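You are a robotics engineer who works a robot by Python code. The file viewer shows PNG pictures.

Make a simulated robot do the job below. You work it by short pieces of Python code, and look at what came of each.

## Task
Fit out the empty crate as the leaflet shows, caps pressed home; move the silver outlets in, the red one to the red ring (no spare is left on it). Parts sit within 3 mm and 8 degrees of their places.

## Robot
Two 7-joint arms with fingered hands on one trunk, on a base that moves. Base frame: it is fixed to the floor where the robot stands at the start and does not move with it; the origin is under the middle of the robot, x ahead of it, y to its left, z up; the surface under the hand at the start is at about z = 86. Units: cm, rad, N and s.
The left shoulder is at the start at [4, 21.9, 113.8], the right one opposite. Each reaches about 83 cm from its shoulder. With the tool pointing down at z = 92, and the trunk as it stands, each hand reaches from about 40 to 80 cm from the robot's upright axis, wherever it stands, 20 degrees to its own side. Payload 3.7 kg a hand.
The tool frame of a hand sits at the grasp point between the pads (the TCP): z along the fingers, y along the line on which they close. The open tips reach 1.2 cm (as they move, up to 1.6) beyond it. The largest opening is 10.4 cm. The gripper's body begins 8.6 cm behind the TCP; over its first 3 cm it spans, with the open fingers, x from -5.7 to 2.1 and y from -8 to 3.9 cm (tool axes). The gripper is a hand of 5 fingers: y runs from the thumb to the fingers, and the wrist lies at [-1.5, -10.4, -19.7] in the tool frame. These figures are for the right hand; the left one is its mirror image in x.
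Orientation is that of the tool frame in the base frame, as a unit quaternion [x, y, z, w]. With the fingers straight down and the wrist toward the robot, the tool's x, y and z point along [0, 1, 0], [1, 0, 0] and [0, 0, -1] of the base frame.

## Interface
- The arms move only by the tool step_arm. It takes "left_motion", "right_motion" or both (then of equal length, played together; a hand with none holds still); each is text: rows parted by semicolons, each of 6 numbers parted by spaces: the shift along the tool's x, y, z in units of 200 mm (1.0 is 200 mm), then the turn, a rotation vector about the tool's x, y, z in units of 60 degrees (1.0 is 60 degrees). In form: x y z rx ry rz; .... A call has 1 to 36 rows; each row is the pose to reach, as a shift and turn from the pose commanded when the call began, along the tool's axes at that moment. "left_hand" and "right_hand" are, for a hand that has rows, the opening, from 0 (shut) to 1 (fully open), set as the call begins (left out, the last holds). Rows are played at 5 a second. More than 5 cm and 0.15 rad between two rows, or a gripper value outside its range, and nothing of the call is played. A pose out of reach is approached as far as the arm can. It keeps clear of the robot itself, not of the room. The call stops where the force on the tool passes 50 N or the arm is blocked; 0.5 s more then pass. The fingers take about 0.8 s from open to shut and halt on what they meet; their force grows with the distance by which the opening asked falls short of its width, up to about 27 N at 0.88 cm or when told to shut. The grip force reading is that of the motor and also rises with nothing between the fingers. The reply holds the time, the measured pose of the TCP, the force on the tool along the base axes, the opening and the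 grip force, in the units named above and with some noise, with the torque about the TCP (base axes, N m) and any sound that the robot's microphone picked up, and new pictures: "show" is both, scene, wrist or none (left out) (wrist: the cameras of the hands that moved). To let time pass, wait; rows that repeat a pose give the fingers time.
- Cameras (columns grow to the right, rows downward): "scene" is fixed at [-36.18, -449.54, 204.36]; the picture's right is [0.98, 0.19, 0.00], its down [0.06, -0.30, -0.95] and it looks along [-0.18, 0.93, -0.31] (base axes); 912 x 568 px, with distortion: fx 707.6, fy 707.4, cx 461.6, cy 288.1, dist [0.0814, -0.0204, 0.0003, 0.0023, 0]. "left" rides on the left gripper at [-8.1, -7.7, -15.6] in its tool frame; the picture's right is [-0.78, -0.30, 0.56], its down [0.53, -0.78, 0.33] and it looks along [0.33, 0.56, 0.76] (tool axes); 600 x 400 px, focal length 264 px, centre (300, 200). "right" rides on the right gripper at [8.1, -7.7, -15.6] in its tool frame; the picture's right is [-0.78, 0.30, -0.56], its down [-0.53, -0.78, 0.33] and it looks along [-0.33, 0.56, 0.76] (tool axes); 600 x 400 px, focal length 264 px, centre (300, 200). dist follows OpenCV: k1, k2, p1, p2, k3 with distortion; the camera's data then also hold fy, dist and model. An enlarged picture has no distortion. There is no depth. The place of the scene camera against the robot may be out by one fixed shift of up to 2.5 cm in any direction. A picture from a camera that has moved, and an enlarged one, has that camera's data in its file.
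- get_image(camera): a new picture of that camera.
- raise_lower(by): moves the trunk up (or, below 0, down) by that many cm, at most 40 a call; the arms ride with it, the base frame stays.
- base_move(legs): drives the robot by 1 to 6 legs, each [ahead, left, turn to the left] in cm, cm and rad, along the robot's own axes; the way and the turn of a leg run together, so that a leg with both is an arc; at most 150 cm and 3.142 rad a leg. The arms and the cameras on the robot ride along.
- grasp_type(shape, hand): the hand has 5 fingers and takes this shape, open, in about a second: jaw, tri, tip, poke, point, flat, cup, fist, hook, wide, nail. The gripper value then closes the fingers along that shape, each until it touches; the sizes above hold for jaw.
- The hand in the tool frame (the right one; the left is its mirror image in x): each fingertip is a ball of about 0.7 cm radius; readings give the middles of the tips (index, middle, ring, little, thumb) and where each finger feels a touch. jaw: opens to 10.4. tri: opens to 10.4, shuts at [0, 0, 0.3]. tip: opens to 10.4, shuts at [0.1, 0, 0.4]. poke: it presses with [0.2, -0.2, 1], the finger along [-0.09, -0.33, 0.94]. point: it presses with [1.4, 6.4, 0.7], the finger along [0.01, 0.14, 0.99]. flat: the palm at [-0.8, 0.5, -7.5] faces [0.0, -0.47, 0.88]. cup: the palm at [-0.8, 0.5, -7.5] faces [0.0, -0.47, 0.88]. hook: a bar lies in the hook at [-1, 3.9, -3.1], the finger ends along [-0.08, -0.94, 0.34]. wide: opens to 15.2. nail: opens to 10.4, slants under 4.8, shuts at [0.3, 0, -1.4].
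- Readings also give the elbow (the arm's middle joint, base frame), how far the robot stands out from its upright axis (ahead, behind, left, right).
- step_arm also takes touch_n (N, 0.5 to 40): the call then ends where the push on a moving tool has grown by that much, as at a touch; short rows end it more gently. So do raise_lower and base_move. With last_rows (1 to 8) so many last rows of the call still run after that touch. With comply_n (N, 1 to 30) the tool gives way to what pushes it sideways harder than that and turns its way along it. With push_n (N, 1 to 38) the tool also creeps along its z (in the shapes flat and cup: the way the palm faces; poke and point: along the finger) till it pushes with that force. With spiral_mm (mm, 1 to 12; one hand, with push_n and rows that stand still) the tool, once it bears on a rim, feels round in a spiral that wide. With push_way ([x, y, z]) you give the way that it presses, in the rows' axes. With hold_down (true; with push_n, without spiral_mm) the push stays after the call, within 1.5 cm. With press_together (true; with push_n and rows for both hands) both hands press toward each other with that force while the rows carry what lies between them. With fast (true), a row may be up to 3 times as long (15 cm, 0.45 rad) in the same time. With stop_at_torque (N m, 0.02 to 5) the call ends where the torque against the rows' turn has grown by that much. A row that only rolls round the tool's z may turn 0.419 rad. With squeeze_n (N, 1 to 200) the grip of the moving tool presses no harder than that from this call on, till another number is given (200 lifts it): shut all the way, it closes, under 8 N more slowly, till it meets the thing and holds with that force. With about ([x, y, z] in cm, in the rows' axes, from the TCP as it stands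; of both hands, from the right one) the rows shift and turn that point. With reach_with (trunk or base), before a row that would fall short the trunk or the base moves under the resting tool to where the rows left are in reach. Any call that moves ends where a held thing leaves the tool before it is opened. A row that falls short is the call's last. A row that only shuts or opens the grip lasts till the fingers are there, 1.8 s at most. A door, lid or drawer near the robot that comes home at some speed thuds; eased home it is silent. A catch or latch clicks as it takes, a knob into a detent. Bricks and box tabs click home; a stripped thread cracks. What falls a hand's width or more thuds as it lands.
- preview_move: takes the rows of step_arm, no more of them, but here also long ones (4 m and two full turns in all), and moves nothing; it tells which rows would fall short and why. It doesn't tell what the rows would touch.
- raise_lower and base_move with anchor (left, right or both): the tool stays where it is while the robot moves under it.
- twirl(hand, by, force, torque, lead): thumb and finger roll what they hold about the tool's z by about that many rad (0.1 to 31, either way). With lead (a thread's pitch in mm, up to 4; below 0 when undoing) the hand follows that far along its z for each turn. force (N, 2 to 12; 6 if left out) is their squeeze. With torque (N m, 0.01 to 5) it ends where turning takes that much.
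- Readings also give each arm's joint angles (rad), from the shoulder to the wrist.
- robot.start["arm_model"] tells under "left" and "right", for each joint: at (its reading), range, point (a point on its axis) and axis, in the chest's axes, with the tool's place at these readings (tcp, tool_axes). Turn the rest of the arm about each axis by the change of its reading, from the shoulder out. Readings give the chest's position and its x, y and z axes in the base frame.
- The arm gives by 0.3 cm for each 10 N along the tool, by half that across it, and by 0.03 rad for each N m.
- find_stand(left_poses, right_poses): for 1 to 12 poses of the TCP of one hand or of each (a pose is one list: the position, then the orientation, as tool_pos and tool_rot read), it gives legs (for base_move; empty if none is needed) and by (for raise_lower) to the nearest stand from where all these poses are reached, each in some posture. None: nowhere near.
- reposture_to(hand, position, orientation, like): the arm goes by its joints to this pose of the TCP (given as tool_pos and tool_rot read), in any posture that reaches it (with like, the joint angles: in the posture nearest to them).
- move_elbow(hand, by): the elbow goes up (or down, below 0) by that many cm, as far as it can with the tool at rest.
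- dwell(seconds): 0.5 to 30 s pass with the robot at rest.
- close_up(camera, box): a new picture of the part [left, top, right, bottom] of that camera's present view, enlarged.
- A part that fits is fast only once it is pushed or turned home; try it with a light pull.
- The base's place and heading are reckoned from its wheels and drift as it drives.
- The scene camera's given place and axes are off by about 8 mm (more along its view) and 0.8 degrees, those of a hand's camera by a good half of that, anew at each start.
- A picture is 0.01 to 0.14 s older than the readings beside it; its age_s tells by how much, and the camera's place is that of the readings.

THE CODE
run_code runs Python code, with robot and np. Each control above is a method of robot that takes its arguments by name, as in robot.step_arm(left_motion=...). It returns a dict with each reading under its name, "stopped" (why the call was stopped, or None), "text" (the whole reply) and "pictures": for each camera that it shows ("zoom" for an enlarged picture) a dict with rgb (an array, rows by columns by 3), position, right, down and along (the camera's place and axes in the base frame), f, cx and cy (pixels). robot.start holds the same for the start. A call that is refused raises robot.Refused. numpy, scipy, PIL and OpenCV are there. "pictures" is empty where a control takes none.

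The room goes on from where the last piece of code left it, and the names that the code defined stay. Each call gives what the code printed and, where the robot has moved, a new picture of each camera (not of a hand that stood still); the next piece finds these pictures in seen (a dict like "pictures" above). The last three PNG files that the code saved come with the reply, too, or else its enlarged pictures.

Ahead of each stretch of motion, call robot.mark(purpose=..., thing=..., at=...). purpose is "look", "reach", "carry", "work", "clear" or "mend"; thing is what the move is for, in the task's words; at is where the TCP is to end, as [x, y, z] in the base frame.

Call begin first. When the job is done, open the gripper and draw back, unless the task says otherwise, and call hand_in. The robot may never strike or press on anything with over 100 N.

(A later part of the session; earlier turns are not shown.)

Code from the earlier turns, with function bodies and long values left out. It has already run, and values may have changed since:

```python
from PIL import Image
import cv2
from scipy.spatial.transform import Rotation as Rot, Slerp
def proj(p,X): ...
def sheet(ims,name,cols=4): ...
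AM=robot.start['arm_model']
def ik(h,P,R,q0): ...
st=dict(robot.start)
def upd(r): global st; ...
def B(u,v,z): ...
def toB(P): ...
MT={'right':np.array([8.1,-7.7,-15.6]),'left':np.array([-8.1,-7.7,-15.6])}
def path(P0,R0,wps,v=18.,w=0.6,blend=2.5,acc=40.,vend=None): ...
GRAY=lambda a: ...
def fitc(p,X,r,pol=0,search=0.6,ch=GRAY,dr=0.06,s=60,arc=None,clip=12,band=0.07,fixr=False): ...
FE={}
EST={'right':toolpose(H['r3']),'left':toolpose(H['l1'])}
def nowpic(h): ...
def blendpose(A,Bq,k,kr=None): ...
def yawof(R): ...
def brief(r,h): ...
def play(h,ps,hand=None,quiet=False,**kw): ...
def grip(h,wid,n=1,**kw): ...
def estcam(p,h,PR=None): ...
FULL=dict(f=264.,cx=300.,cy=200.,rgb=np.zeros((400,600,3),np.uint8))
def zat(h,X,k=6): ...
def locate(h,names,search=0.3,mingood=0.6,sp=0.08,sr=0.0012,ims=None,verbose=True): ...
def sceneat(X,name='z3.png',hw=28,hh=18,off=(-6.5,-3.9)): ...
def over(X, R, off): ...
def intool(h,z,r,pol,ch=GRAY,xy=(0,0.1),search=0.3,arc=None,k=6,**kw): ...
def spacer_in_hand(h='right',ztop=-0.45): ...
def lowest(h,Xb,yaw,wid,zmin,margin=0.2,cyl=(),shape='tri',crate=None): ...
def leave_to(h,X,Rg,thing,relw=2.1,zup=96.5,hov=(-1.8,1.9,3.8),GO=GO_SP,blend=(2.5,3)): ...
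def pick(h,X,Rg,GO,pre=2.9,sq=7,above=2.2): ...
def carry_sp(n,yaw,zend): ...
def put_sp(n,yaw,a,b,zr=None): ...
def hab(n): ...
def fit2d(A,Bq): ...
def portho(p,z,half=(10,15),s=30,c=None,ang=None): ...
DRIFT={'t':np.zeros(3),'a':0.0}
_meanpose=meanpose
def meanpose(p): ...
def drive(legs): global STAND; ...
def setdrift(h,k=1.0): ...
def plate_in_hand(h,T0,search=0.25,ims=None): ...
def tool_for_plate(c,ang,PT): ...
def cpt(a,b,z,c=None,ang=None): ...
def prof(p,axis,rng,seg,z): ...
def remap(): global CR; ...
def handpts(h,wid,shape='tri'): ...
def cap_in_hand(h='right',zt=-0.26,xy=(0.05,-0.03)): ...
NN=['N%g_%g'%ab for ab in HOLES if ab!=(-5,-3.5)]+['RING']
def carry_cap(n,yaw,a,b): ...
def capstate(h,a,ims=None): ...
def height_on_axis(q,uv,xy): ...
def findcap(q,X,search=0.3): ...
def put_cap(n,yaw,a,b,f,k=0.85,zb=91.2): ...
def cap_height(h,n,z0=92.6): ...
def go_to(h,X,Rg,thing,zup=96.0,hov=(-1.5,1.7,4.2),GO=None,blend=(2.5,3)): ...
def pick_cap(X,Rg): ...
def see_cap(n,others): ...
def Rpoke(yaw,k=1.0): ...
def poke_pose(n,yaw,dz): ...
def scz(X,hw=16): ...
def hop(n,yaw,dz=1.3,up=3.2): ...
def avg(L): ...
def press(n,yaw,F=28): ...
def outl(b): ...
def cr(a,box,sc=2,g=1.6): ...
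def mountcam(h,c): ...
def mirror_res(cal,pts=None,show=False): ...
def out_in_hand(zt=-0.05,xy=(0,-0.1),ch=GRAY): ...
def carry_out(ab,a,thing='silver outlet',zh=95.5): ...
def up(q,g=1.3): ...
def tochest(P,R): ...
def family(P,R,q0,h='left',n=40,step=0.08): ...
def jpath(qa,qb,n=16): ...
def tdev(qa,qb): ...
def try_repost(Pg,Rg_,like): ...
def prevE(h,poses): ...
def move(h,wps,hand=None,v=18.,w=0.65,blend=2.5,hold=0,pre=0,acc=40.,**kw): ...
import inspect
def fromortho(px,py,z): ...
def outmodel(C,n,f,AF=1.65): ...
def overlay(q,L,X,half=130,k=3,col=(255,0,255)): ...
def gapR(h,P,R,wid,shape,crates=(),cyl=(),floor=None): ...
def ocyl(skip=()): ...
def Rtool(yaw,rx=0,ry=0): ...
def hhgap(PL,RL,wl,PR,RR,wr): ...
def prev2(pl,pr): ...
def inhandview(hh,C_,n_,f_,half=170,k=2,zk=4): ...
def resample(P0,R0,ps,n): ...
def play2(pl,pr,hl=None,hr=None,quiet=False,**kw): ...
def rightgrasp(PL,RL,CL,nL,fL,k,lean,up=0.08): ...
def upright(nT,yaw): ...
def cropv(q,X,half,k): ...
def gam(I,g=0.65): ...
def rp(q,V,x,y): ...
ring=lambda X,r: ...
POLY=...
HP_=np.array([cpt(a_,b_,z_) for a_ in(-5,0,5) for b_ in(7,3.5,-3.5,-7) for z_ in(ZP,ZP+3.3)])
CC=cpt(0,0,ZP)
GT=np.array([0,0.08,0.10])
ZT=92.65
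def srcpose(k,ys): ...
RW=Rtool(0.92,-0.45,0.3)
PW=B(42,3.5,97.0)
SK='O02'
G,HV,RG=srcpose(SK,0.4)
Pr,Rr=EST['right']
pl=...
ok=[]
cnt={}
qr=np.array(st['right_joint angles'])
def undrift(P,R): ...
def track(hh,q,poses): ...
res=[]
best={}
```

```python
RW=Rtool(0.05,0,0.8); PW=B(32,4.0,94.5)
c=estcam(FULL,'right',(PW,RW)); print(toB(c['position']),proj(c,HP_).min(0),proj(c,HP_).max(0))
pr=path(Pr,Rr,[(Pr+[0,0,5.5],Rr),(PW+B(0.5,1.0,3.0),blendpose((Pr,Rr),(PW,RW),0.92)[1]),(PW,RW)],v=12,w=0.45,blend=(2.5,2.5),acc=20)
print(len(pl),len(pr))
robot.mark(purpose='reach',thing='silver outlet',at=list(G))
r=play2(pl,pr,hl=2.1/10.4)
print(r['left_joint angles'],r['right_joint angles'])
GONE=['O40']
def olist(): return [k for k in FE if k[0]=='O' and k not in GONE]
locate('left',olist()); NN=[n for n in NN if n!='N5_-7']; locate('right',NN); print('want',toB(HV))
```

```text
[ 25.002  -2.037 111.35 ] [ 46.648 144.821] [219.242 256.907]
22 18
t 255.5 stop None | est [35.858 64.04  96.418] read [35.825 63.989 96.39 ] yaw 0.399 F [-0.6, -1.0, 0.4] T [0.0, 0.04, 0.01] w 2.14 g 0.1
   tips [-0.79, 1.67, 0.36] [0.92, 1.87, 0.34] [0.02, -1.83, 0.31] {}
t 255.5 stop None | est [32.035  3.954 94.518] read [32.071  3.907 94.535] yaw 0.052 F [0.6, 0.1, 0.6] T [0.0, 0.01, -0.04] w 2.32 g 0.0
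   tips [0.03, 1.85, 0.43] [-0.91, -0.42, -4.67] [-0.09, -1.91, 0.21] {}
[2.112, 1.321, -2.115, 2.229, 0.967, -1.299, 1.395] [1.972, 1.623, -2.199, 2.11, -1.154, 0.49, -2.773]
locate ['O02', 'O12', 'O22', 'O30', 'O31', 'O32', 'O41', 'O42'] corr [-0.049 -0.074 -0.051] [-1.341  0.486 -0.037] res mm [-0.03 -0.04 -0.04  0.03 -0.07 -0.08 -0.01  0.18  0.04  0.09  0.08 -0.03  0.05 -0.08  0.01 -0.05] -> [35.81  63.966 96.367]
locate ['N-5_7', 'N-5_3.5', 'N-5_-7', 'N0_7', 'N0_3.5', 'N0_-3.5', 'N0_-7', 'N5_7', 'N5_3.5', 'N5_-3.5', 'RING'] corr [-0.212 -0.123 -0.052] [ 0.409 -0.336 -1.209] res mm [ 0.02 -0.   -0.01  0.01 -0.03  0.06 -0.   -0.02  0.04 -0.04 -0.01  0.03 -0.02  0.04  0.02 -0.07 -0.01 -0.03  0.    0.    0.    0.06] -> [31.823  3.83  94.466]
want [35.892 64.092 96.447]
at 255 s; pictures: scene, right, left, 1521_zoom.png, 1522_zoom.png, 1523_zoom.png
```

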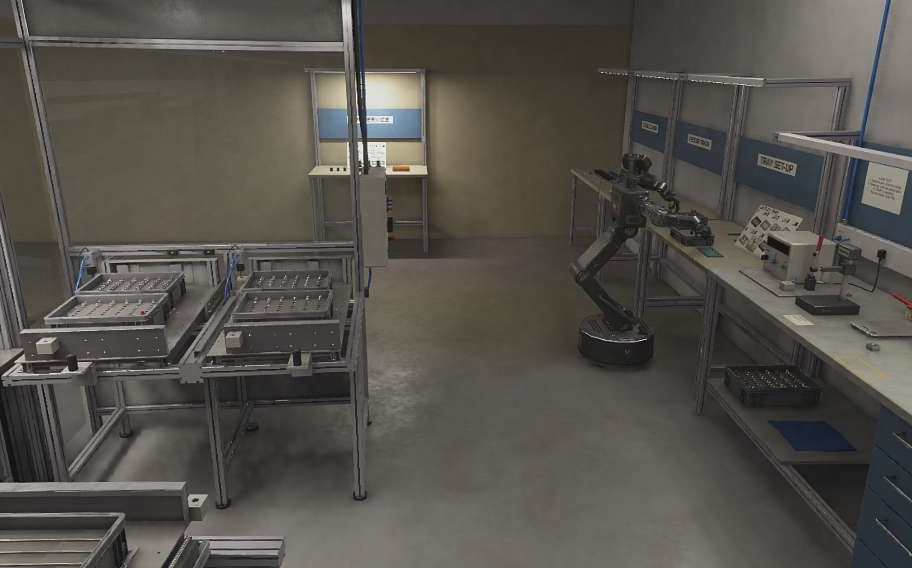

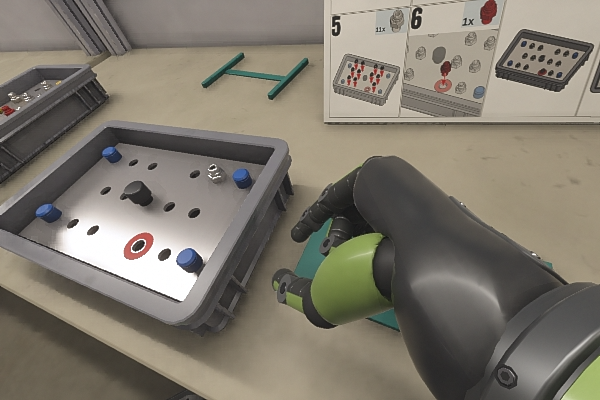

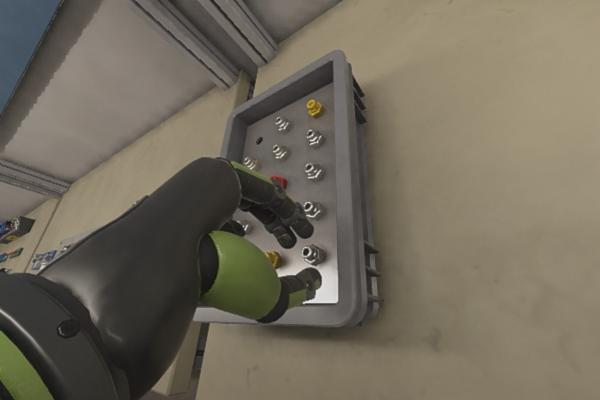

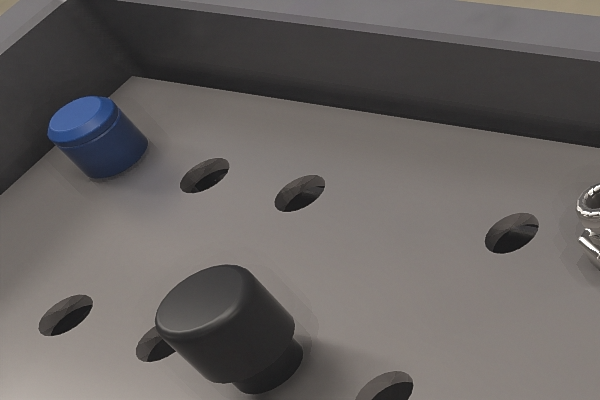

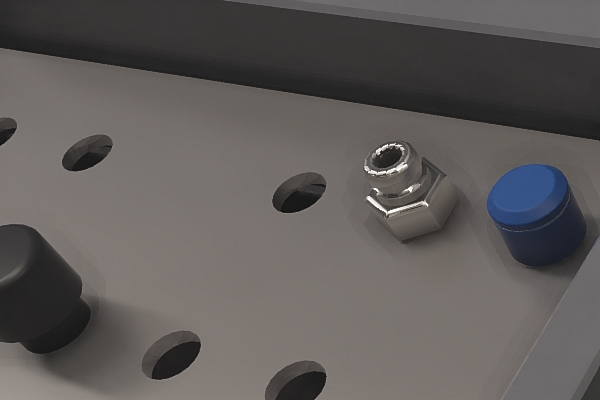

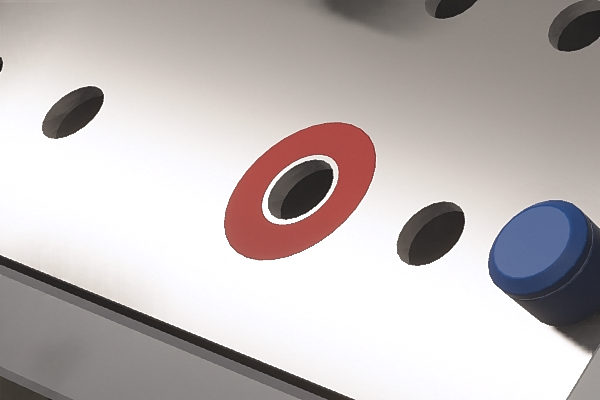

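```python
def descend(k,G,RG,ch=GRAY):
    r=move('left',[(G+[0,0,1.9],RG),(G,RG)],blend=1.2,v=10,acc=30,hold=1)
    locate('left',olist())
    P,R=EST['left']; X=np.r_[FE[k][0][:2],ZT]; print('top in tool (map)',R.T@(X-P),'TCP z',round(P[2],3))
    q=zat('left',FE[k][0],6); f=fitc(q,FE[k][0],0.335,-1,0.25,FE[k][3],dr=0.0); print('top in tool (seen)',R.T@(np.r_[f['X'][:2],ZT]-P),'r %.3f g %.2f'%(f['r'],f['good']))
    return q,f
q0,f0=descend(SK,G,RG)
gam(cropv(q0,FE[SK][0]-[0,0,0.6],190,2)[0]).save('z1.png')
```

```text
t 256.9 stop None | est [36.996 65.982 92.735] read [37.012 66.056 92.676] yaw 0.404 F [-0.1, 0.2, -0.6] T [0.02, -0.02, 0.0] w 2.14 g 0.0
   tips [-0.79, 1.67, 0.36] [0.92, 1.87, 0.34] [0.02, -1.83, 0.31] {}
locate ['O12', 'O21', 'O22', 'O30', 'O31', 'O32', 'O41', 'O42'] corr [-0.039  0.094  0.001] [-0.135  1.096  2.069] res mm [-0.03 -0.07 -0.01 -0.   -0.01 -0.15 -0.14  0.13  0.04  0.05  0.1  -0.04  0.   -0.02  0.02  0.1 ] -> [36.957 66.076 92.736]
top in tool (map) [-0.114  0.072  0.09 ] TCP z 92.736
top in tool (seen) [-0.117  0.033  0.088] r 0.331 g 0.67
at 257 s; pictures: scene, left, z1.png
```

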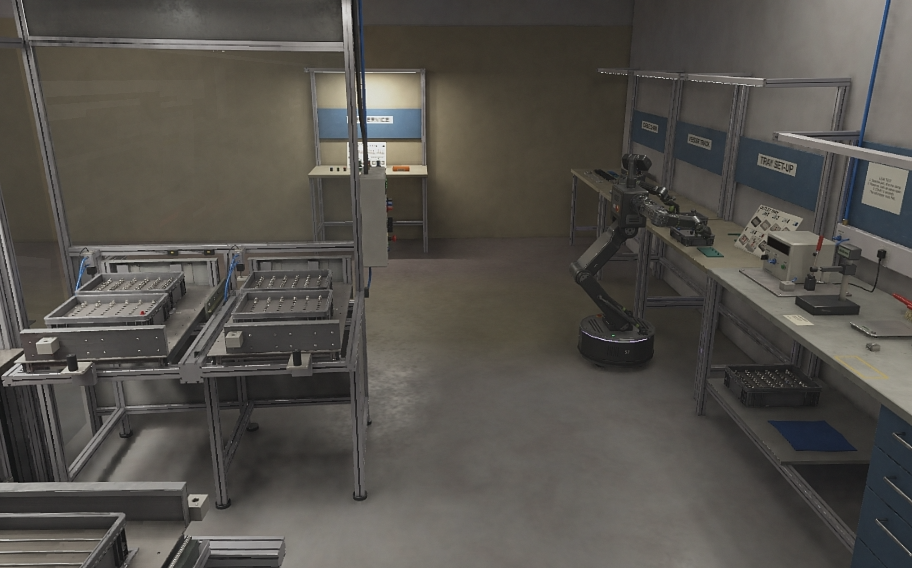

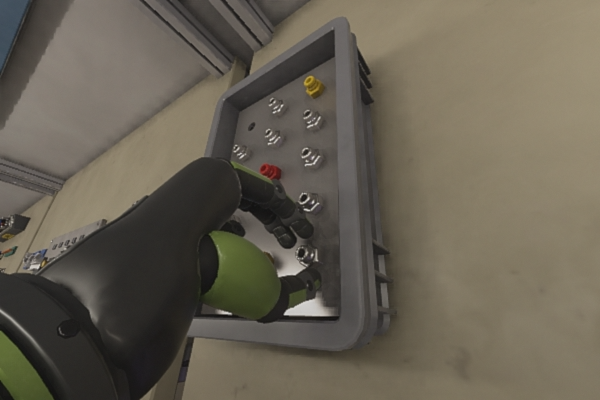

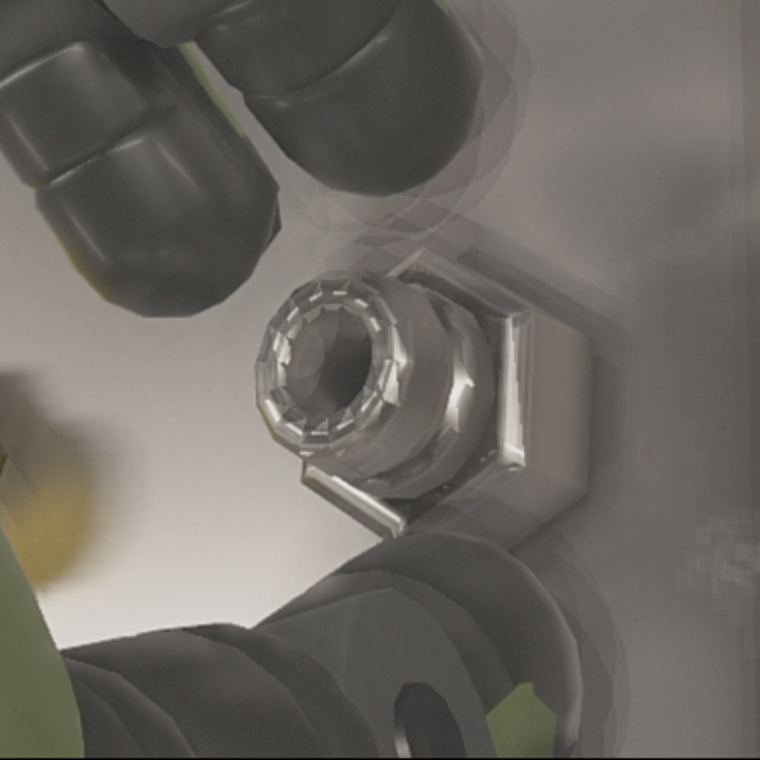

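```python
def close_on(k,f,sq=6,want=None):
    P,R=EST['left']; want=GT if want is None else want
    X=np.r_[(f['X'][:2] if f['good']>0.55 and np.linalg.norm(f['X'][:2]-FE[k][0][:2])<0.12 else FE[k][0][:2]),ZT]
    T=over(X,R,want)
    if np.linalg.norm(T-P)<0.03: T=P
    r=play('left',[(T,R)]*2,hand=0,squeeze_n=sq)
    locate('left',[n for n in olist() if n!=k],verbose=False); P,R=EST['left']
    q=zat('left',FE[k][0],6); f=fitc(q,FE[k][0],0.335,-1,0.25,FE[k][3],dr=0.0); t=R.T@(np.r_[f['X'][:2],ZT]-P)
    print('top in tool',t,'g %.2f'%f['good'],'moved',toB(f['X']-np.r_[X[:2],f['X'][2]]))
    return r,q,t
r,q1,t1=close_on(SK,f0)
I=Image.new('RGB',(1520,760)); I.paste(cropv(q0,FE[SK][0]-[0,0,0.6],190,2)[0],(0,0)); I.paste(cropv(q1,FE[SK][0]-[0,0,0.6],190,2)[0],(760,0)); gam(I).save('z1.png')
```

```text
t 257.8 stop None | est [36.962 65.947 92.754] read [36.981 65.933 92.803] yaw 0.404 F [-0.1, -0.8, 1.5] T [-0.03, -0.03, -0.02] w 0.32 g 3.1
   tips [-0.9, 0.73, 0.53] [0.83, 1.03, 0.47] [0.01, -1.35, 0.26] {'left_touch': [[-0.45, 0.41, 0.46], [0.56, 0.74, 1.03], None, None, [0.03, -0.55, 0.41]]}
top in tool [-0.003 -0.065  0.172] g 0.62 moved [-0.111 -0.064  0.   ]
at 258 s; pictures: scene, left, z1.png
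```

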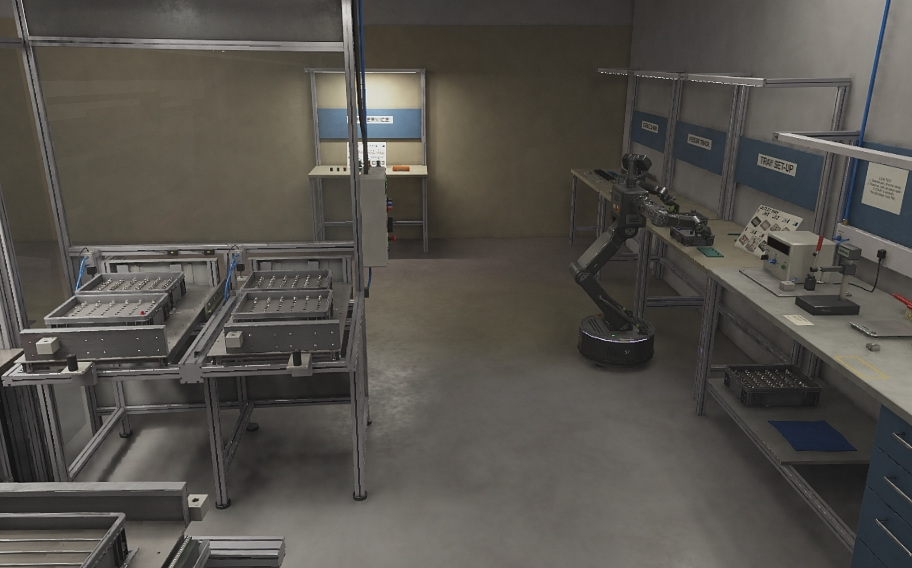

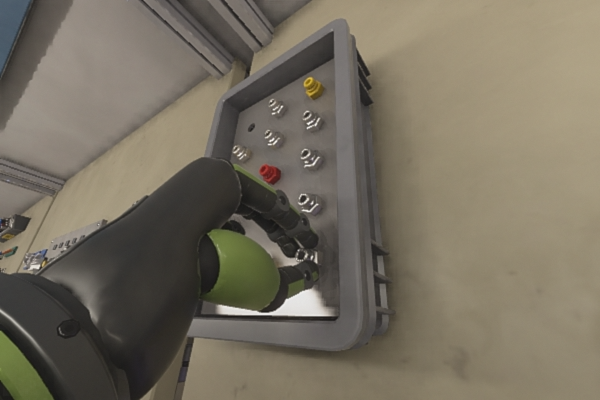

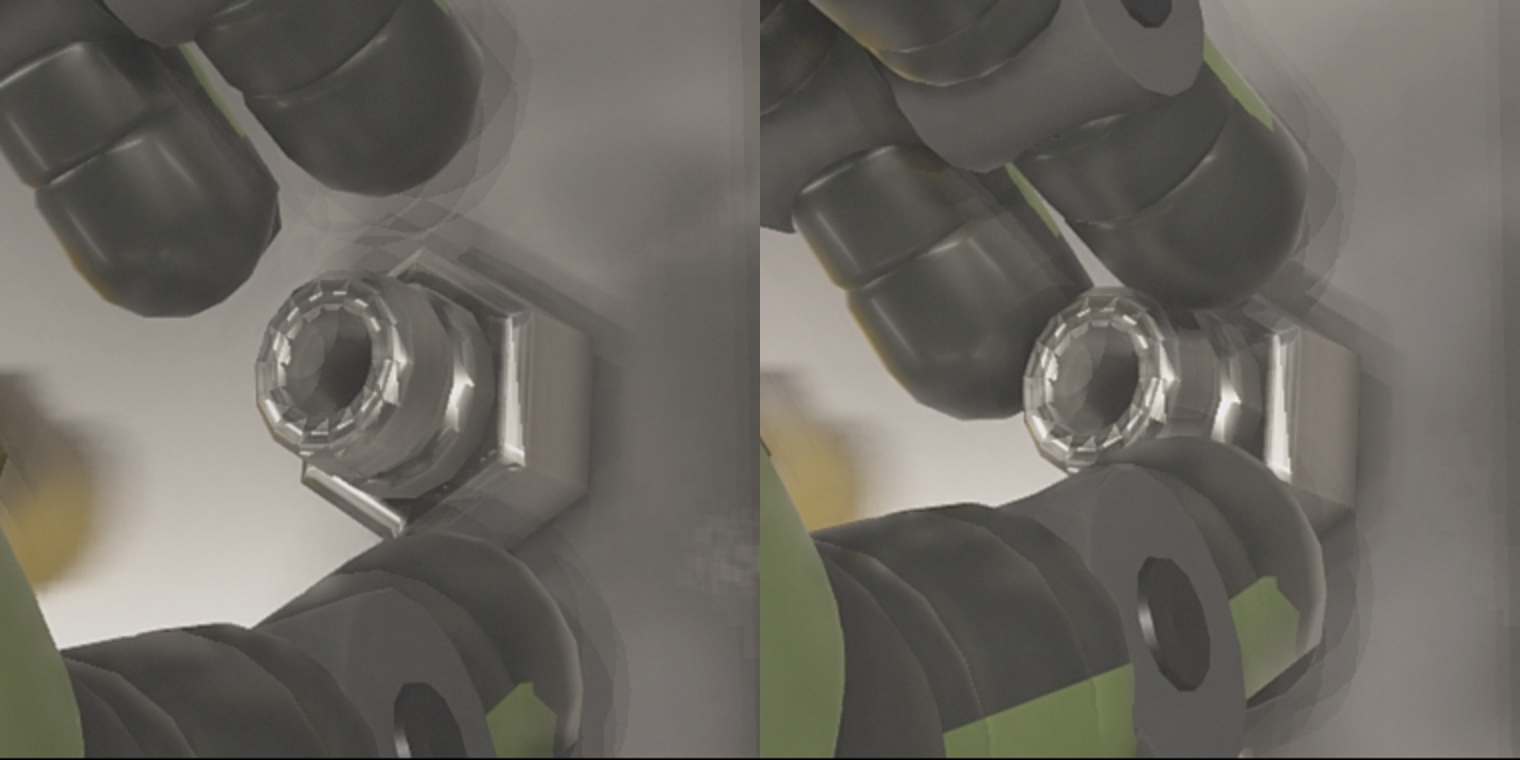

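```python
RX=-0.11; GT=np.array([0,-0.05,0.25])
r=grip('left',1.4,n=1)
G,HV,RG=srcpose(SK,0.4)
r=play('left',[(G,RG)]*2,quiet=True)
locate('left',[n for n in olist() if n!=SK],verbose=False); P,R=EST['left']
q0=zat('left',FE[SK][0],6); f0=fitc(q0,FE[SK][0],0.335,-1,0.25,GRAY,dr=0.0); print('top in tool (seen)',R.T@(np.r_[f0['X'][:2],ZT]-P),f0['good'],toB(f0['X']-FE[SK][0]))
r,q1,t1=close_on(SK,f0)
I=Image.new('RGB',(1520,760)); I.paste(cropv(q0,FE[SK][0]-[0,0,0.6],190,2)[0],(0,0)); I.paste(cropv(q1,FE[SK][0]-[0,0,0.6],190,2)[0],(760,0)); gam(I).save('z1.png')
```

```text
t 259.1 stop None | est [36.972 65.943 92.814] read [36.952 65.94  92.748] yaw 0.404 F [-0.2, 0.4, 0.0] T [-0.01, 0.0, 0.02] w 1.58 g 0.0
   tips [-0.77, 1.51, 0.42] [0.87, 1.54, 0.42] [0.03, -1.53, 0.36] {'left_mean force': [0.14, -0.08, 0.28], 'right_mean force': [0.05, -0.06, -0.06]}
top in tool (seen) [-0.076 -0.138  0.244] 0.6222222222222222 [-0.089 -0.061  0.   ]
t 260.5 stop None | est [37.031 65.941 92.911] read [37.185 65.89  92.953] yaw 0.395 F [-0.1, 1.3, 0.7] T [-0.01, -0.01, 0.04] w 0.48 g 3.8
   tips [-0.9, 0.59, 0.4] [0.86, 0.96, 0.38] [-0.04, -1.43, 0.28] {'left_touch': [[-0.39, 0.23, 0.42], None, None, None, [0.12, -0.75, 0.41]]}
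top in tool [ 0.082 -0.135  0.317] g 0.67 moved [ 0.028 -0.036  0.   ]
at 260 s; pictures: scene, z1.png
```

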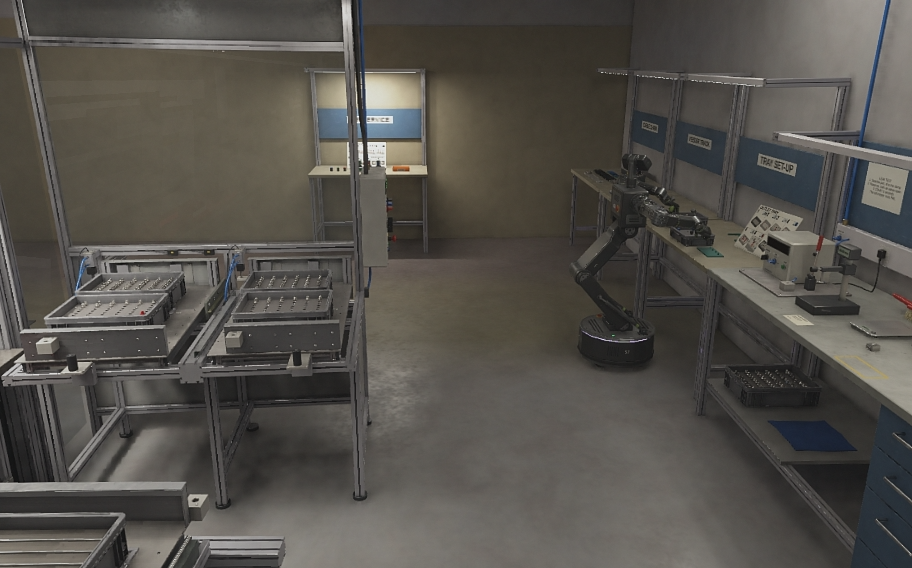

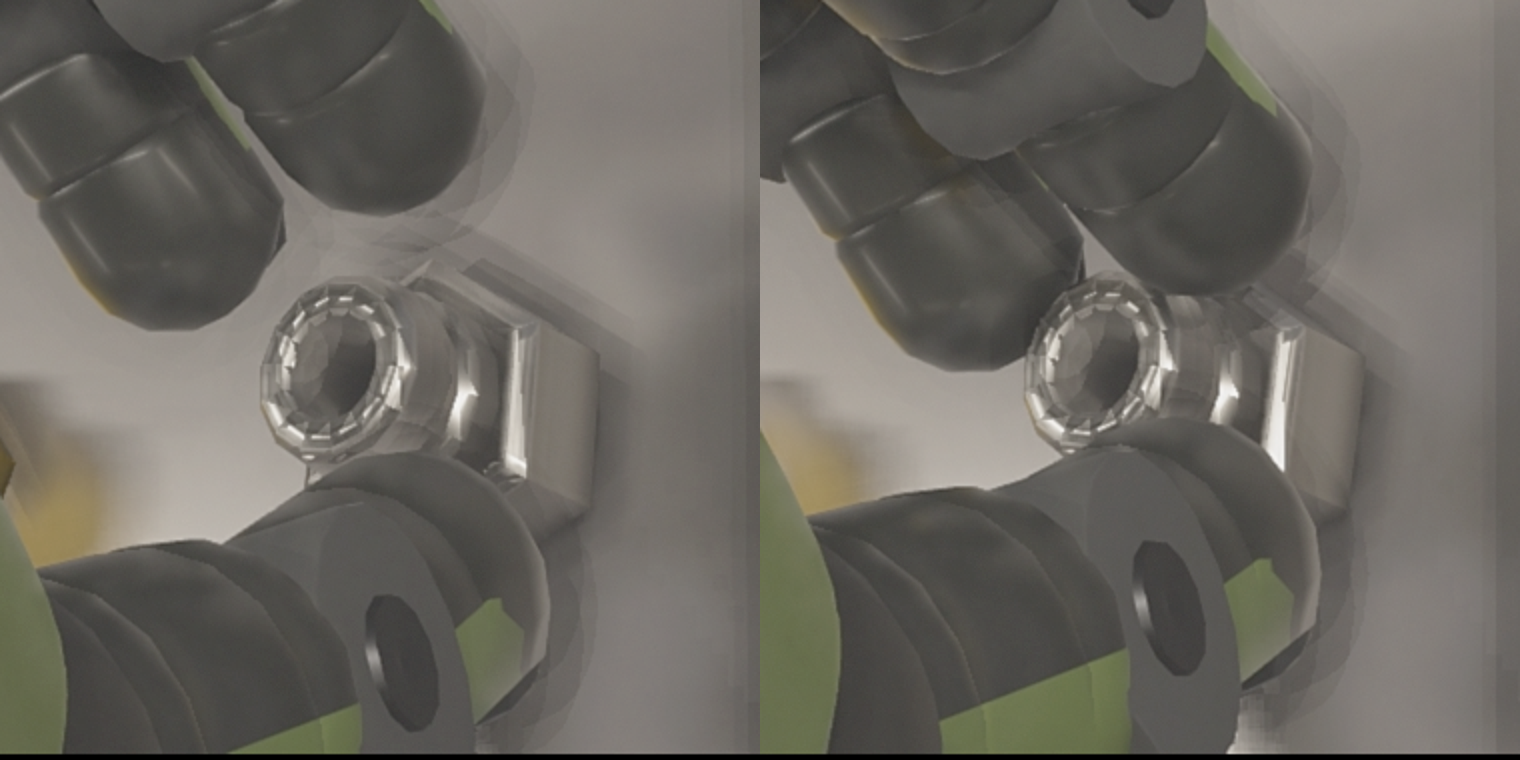

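```python
r=upd(robot.dwell(seconds=1.0)); brief(r,'left')
r=upd(robot.dwell(seconds=1.0)); brief(r,'left')
q2=zat('left',FE[SK][0],6)
I=Image.new('RGB',(1520,760)); I.paste(cropv(q1,FE[SK][0]-[0,0,0.6],190,2)[0],(0,0)); I.paste(cropv(q2,FE[SK][0]-[0,0,0.6],190,2)[0],(760,0)); gam(I).save('z1.png')
```

```text
t 261.5 stop None | est [37.135 65.869 92.98 ] read [37.182 65.905 92.922] yaw 0.395 F [0.6, 0.3, 0.0] T [-0.01, 0.0, 0.0] w 0.49 g 4.3
   tips [-0.78, 0.7, 0.41] [0.9, 0.92, 0.34] [0.02, -1.15, 0.33] {'left_mean force': [0.19, 0.01, 0.15], 'left_touch': [[-0.45, 0.4, 0.37], [0.53, 0.62, 0.46], None, None, [0.11, -0.43, 0.27]], 'right_mean force': [0.09, 0.04, -0.04]}
t 262.5 stop None | est [37.135 65.869 92.98 ] read [37.182 65.905 92.927] yaw 0.395 F [0.7, 0.1, 0.5] T [0.02, 0.02, 0.02] w 0.49 g 4.4
   tips [-0.78, 0.7, 0.41] [0.9, 0.92, 0.34] [0.02, -1.15, 0.33] {'left_mean force': [-0.29, -0.08, -0.17], 'left_touch': [[-0.41, 0.36, 0.37], [0.49, 0.6, 0.31], None, None, [0.09, -0.51, 0.25]], 'right_mean force': [0.06, 0.18, -0.04]}
at 262 s; pictures: scene, z1.png
```

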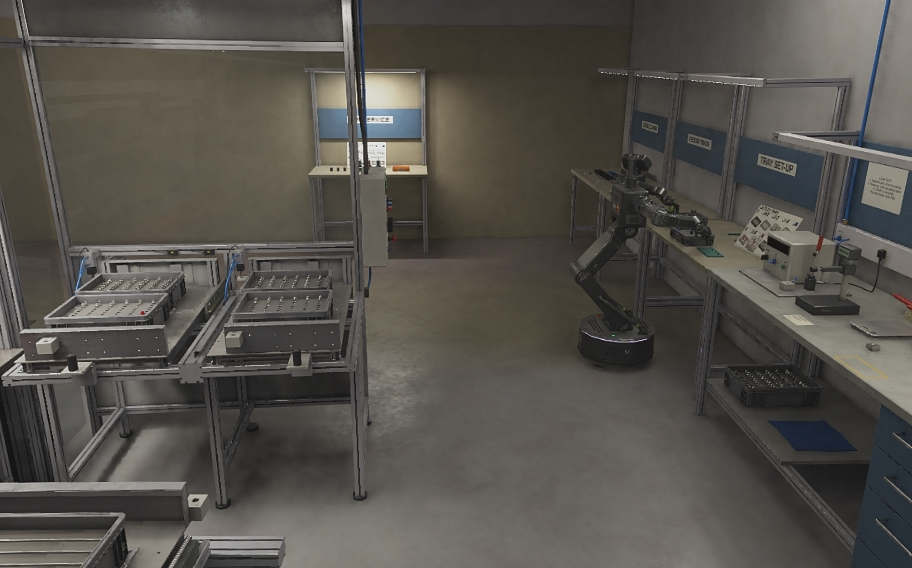

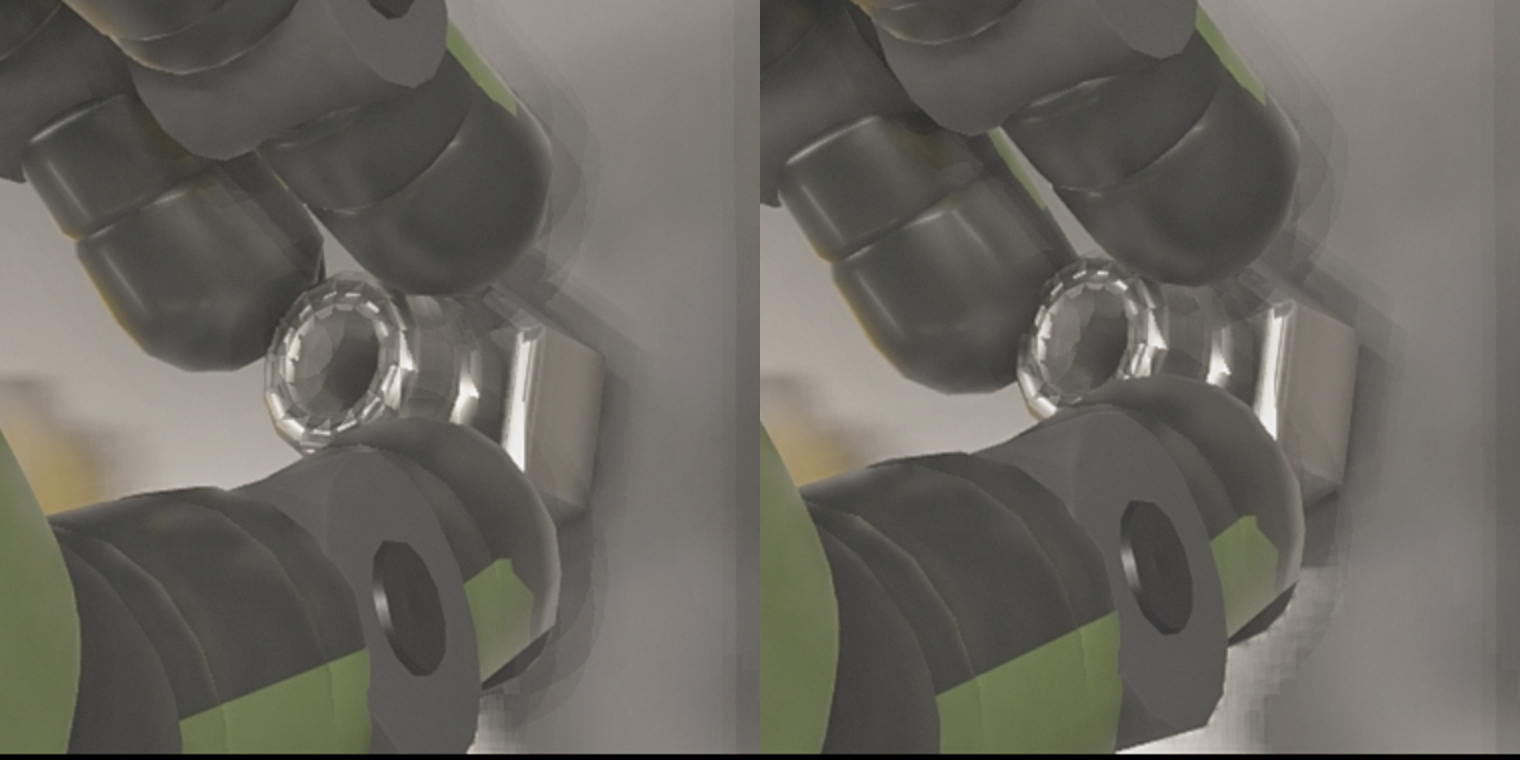

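```python
RX=-0.03; GT=np.array([0.04,0.0,0.20])
r=grip('left',1.3,n=1)
def fuse(k,skip=True,n=3):
    """pose from the landmarks, with the height also averaged with the readings"""
    locate('left',[m for m in olist() if m!=k or not skip],verbose=False); P,R=EST['left']
    zr=np.mean([meanpose(nowpic('left'))[0][2] for i in range(n)]); print('z seen %.3f read %.3f'%(P[2],zr))
    EST['left']=(np.r_[P[:2],(P[2]+zr)/2],R)
fuse(SK)
G,HV,RG=srcpose(SK,0.4)
r=play('left',[(G,RG)]*2,quiet=True)
fuse(SK); P,R=EST['left']
q0=zat('left',FE[SK][0],6); f0=fitc(q0,FE[SK][0],0.335,-1,0.25,GRAY,dr=0.0); print('top in tool (seen)',R.T@(np.r_[f0['X'][:2],ZT]-P),f0['good'],toB(f0['X']-FE[SK][0]))
```

```text
t 263.6 stop None | est [37.143 65.874 92.974] read [37.187 65.899 92.938] yaw 0.395 F [0.4, -0.4, -0.2] T [-0.04, -0.01, -0.01] w 1.24 g 0.1
   tips [-0.98, 1.3, 0.39] [0.82, 1.44, 0.39] [0.04, -1.37, 0.24] {'left_mean force': [0.2, -0.25, -0.08], 'right_mean force': [0.2, -0.08, -0.17]}
z seen 92.969 read 92.938
z seen 92.757 read 92.641
top in tool (seen) [-0.025  0.05   0.05 ] 0.6444444444444445 [ 0.035 -0.099  0.   ]
at 264 s; pictures: scene, left, 1637_zoom.png, 1638_zoom.png, 1642_zoom.png
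```

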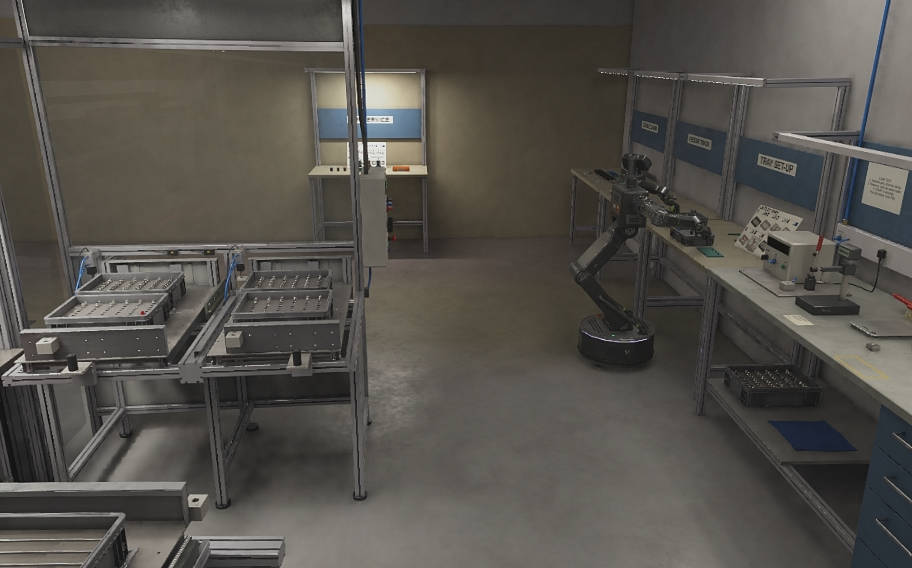

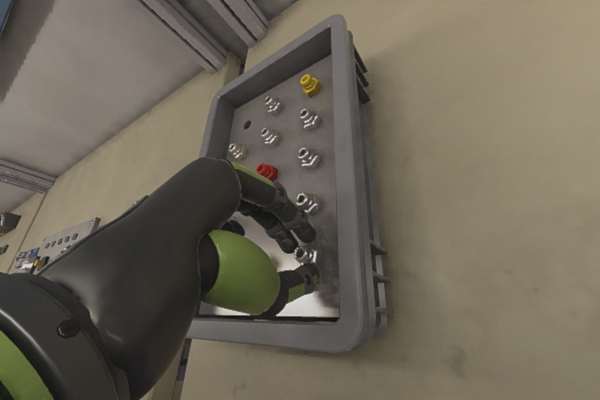

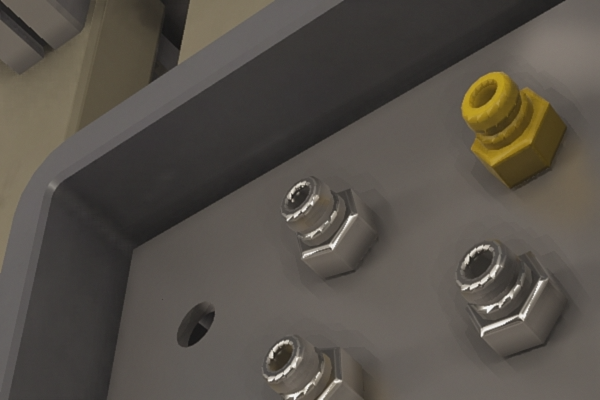

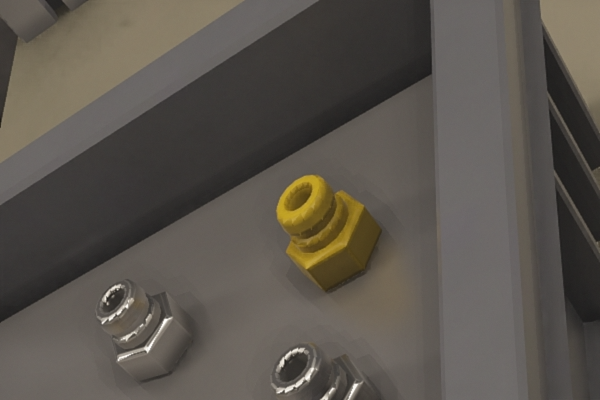

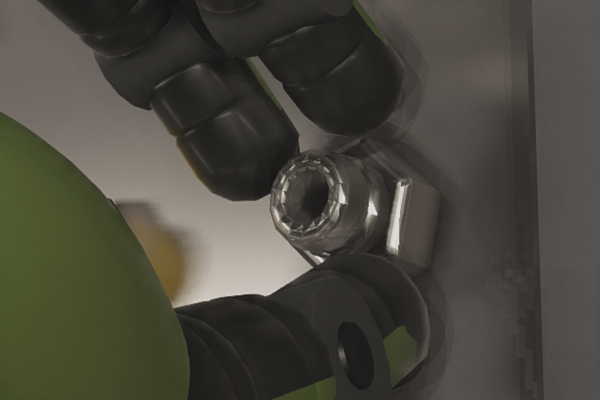

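```python
e0=EST['left']
for i in range(2):
    EST['left']=e0; ims=[]; locate('left',olist(),sp=0.5,sr=0.002,ims=ims)
print([toB(meanpose(nowpic('left'))[0]) for i in range(3)])
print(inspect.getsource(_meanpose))
sheet(ims).save('z1.png') if not isinstance(sheet(ims),type(None)) else None
```

```text
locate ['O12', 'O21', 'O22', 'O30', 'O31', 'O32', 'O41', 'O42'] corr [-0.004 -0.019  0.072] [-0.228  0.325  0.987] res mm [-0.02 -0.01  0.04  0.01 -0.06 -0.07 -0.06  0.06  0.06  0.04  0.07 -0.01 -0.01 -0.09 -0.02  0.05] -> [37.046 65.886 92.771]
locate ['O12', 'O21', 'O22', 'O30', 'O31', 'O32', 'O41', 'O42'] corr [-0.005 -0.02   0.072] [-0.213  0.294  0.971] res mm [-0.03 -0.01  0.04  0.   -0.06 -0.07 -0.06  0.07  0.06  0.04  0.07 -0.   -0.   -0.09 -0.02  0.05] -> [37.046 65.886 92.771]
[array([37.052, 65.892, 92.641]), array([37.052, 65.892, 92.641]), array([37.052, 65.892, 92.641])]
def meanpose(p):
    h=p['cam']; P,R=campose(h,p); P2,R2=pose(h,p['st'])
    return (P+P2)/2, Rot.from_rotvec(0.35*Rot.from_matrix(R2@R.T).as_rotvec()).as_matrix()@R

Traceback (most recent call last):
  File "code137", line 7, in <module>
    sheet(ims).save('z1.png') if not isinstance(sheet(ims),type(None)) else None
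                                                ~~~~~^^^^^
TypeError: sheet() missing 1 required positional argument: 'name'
at 264 s; pictures: 1669_zoom.png, 1670_zoom.png, 1671_zoom.png
```

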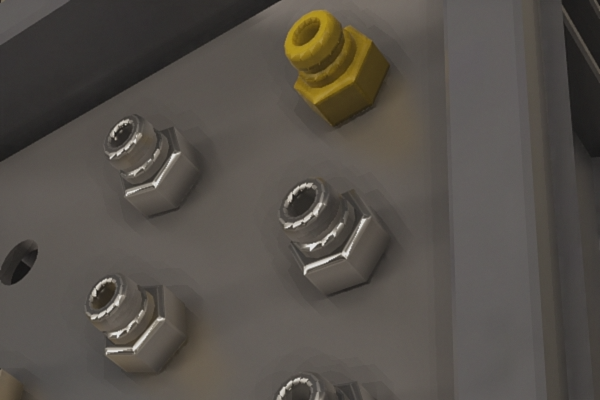

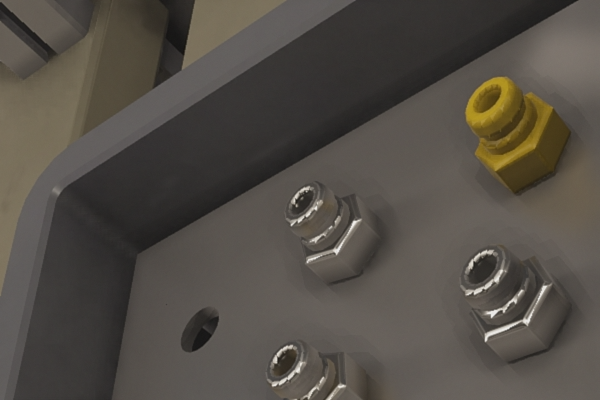

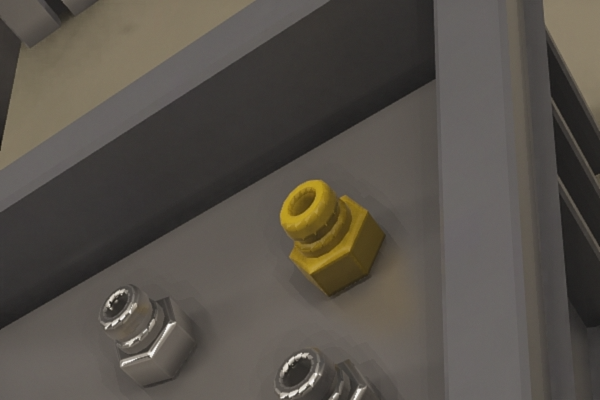

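```python
GT=np.array([0.04,0.0,0.21])
def seeit(k):
    locate('left',olist(),sp=0.3,sr=0.002,verbose=False); P,R=EST['left']
    q=zat('left',FE[k][0],6); f=fitc(q,FE[k][0],0.335,-1,0.25,FE[k][3],dr=0.0)
    print('TCP',toB(P),'top in tool',R.T@(np.r_[f['X'][:2],ZT]-P),'g %.2f'%f['good'],'off map',toB(f['X']-FE[k][0])[:2]); return q,f
def close_on(k,f,sq=6):
    P,R=EST['left']
    X=np.r_[(f['X'][:2] if f['good']>0.5 and np.linalg.norm(f['X'][:2]-FE[k][0][:2])<0.15 else FE[k][0][:2]),ZT]
    T=over(X,R,GT)
    if np.linalg.norm(T-P)<0.03: T=P
    r=play('left',[(T,R)]*7,hand=0,squeeze_n=sq)
    locate('left',[n for n in olist() if n!=k],sp=0.3,sr=0.002,verbose=False); P,R=EST['left']
    q=zat('left',FE[k][0],6); f=fitc(q,FE[k][0],0.335,-1,0.25,FE[k][3],dr=0.0); t=R.T@(np.r_[f['X'][:2],ZT]-P)
    print('top in tool',t,'g %.2f'%f['good'],'moved',toB(f['X']-np.r_[X[:2],f['X'][2]])[:2])
    return r,q,t
q0,f0=seeit(SK); r,q1,t1=close_on(SK,f0)
def pair(qa,qb,X,half=190,name='z1.png'):
    I=Image.new('RGB',(4*half,2*half*1)); I=Image.new('RGB',(4*half*2//2*1,2*half)); 
    I=Image.new('RGB',(4*half,2*half)); I.paste(cropv(qa,X,half,1)[0],(0,0)); I.paste(cropv(qb,X,half,1)[0],(2*half,0)); gam(I.resize((6*half,3*half),Image.BICUBIC)).save(name)
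pair(q0,q1,FE[SK][0]-[0,0,0.6])
```

```text
TCP [37.045 65.884 92.776] top in tool [0.019 0.089 0.128] g 0.70 off map [ 0.051 -0.064]
t 266.0 stop None | est [37.149 65.908 92.85 ] read [37.241 65.961 92.791] yaw 0.404 F [0.0, 0.6, 0.2] T [0.01, 0.01, 0.03] w 0.57 g 4.3
   tips [-0.87, 1.01, 0.4] [0.9, 0.95, 0.4] [-0.03, -1.1, 0.31] {'left_mean force': [-0.3, 0.46, 0.12], 'left_touch': [[-0.45, 0.56, 0.31], [0.42, 0.66, 1.19], None, None, [-0.01, -0.49, 0.35]], 'right_mean force': [0.25, -0.11, 0.0]}
top in tool [-0.117  0.074  0.191] g 0.53 moved [ 0.128 -0.001]
at 266 s; pictures: scene, left, z1.png
```

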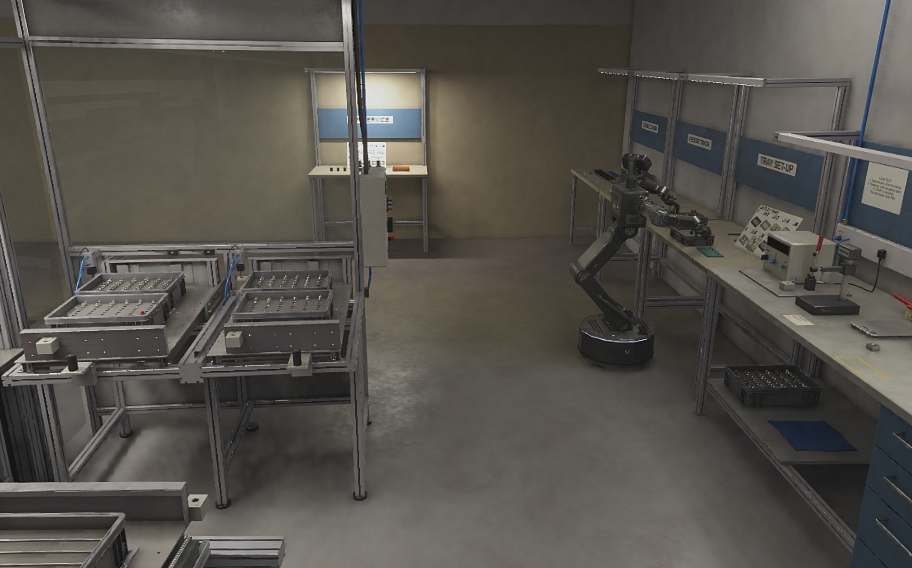

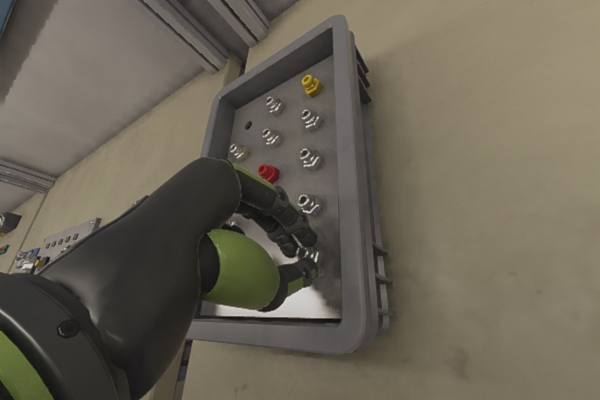

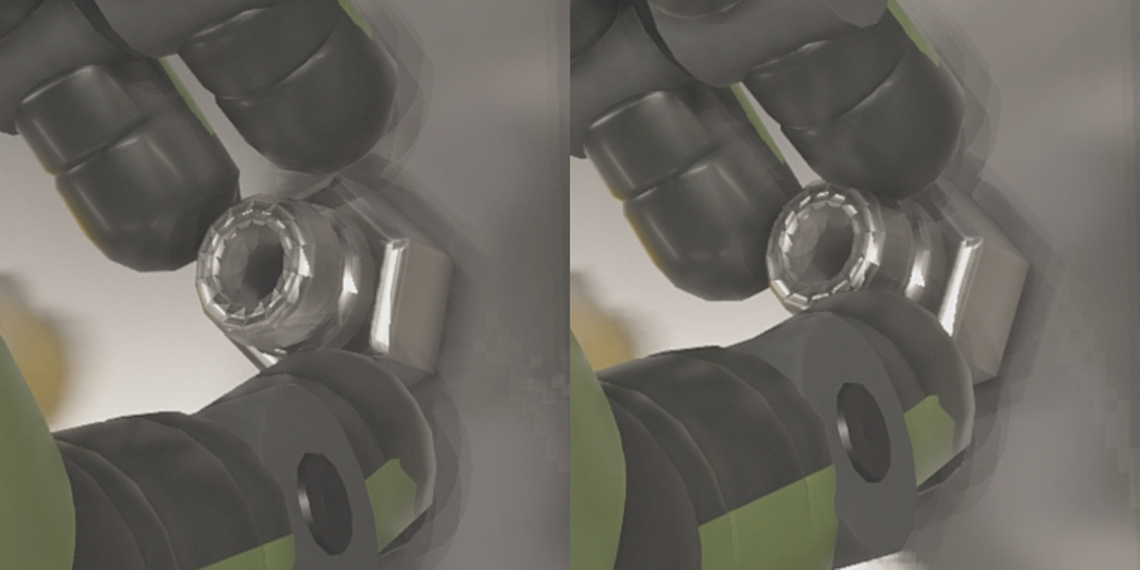

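```python
robot.mark(purpose='carry',thing='silver outlet',at=list(cpt(5,7,92.9)))
P,R=EST['left']
r=move('left',[(P+[0,0,2.0],R)],v=5,acc=20,hold=3)
GONE.append(SK)
locate('left',olist(),sp=0.3,sr=0.002,verbose=False); P,R=EST['left']
q2=zat('left',P+R@[0,0,0.8],6)
nT=R.T@np.array([0,0,1.]); X=P+R@t1
I=Image.new('RGB',(1520,760)); I.paste(cropv(q1,FE[SK][0]-[0,0,0.6],190,2)[0],(0,0)); I.paste(cropv(q2,FE[SK][0]-[0,0,0.6]+P-(q1['position']-q2['position']+P),190,2)[0],(760,0)); gam(I).save('z1.png')
```

```text
t 267.5 stop None | est [37.143 66.014 94.834] read [37.209 66.017 94.807] yaw 0.405 F [-0.5, 0.6, -0.2] T [0.02, 0.01, 0.0] w 0.57 g 3.8
   tips [-0.87, 1.01, 0.4] [0.92, 0.97, 0.36] [-0.03, -1.1, 0.31] {'left_mean force': [-0.34, 0.13, 0.11], 'left_touch': [[-0.52, 0.45, 0.34], [0.44, 0.51, 1.03], None, None, [-0.06, -0.49, 0.48]], 'right_mean force': [-0.04, -0.07, 0.09]}
at 268 s; pictures: scene, left, z1.png
```

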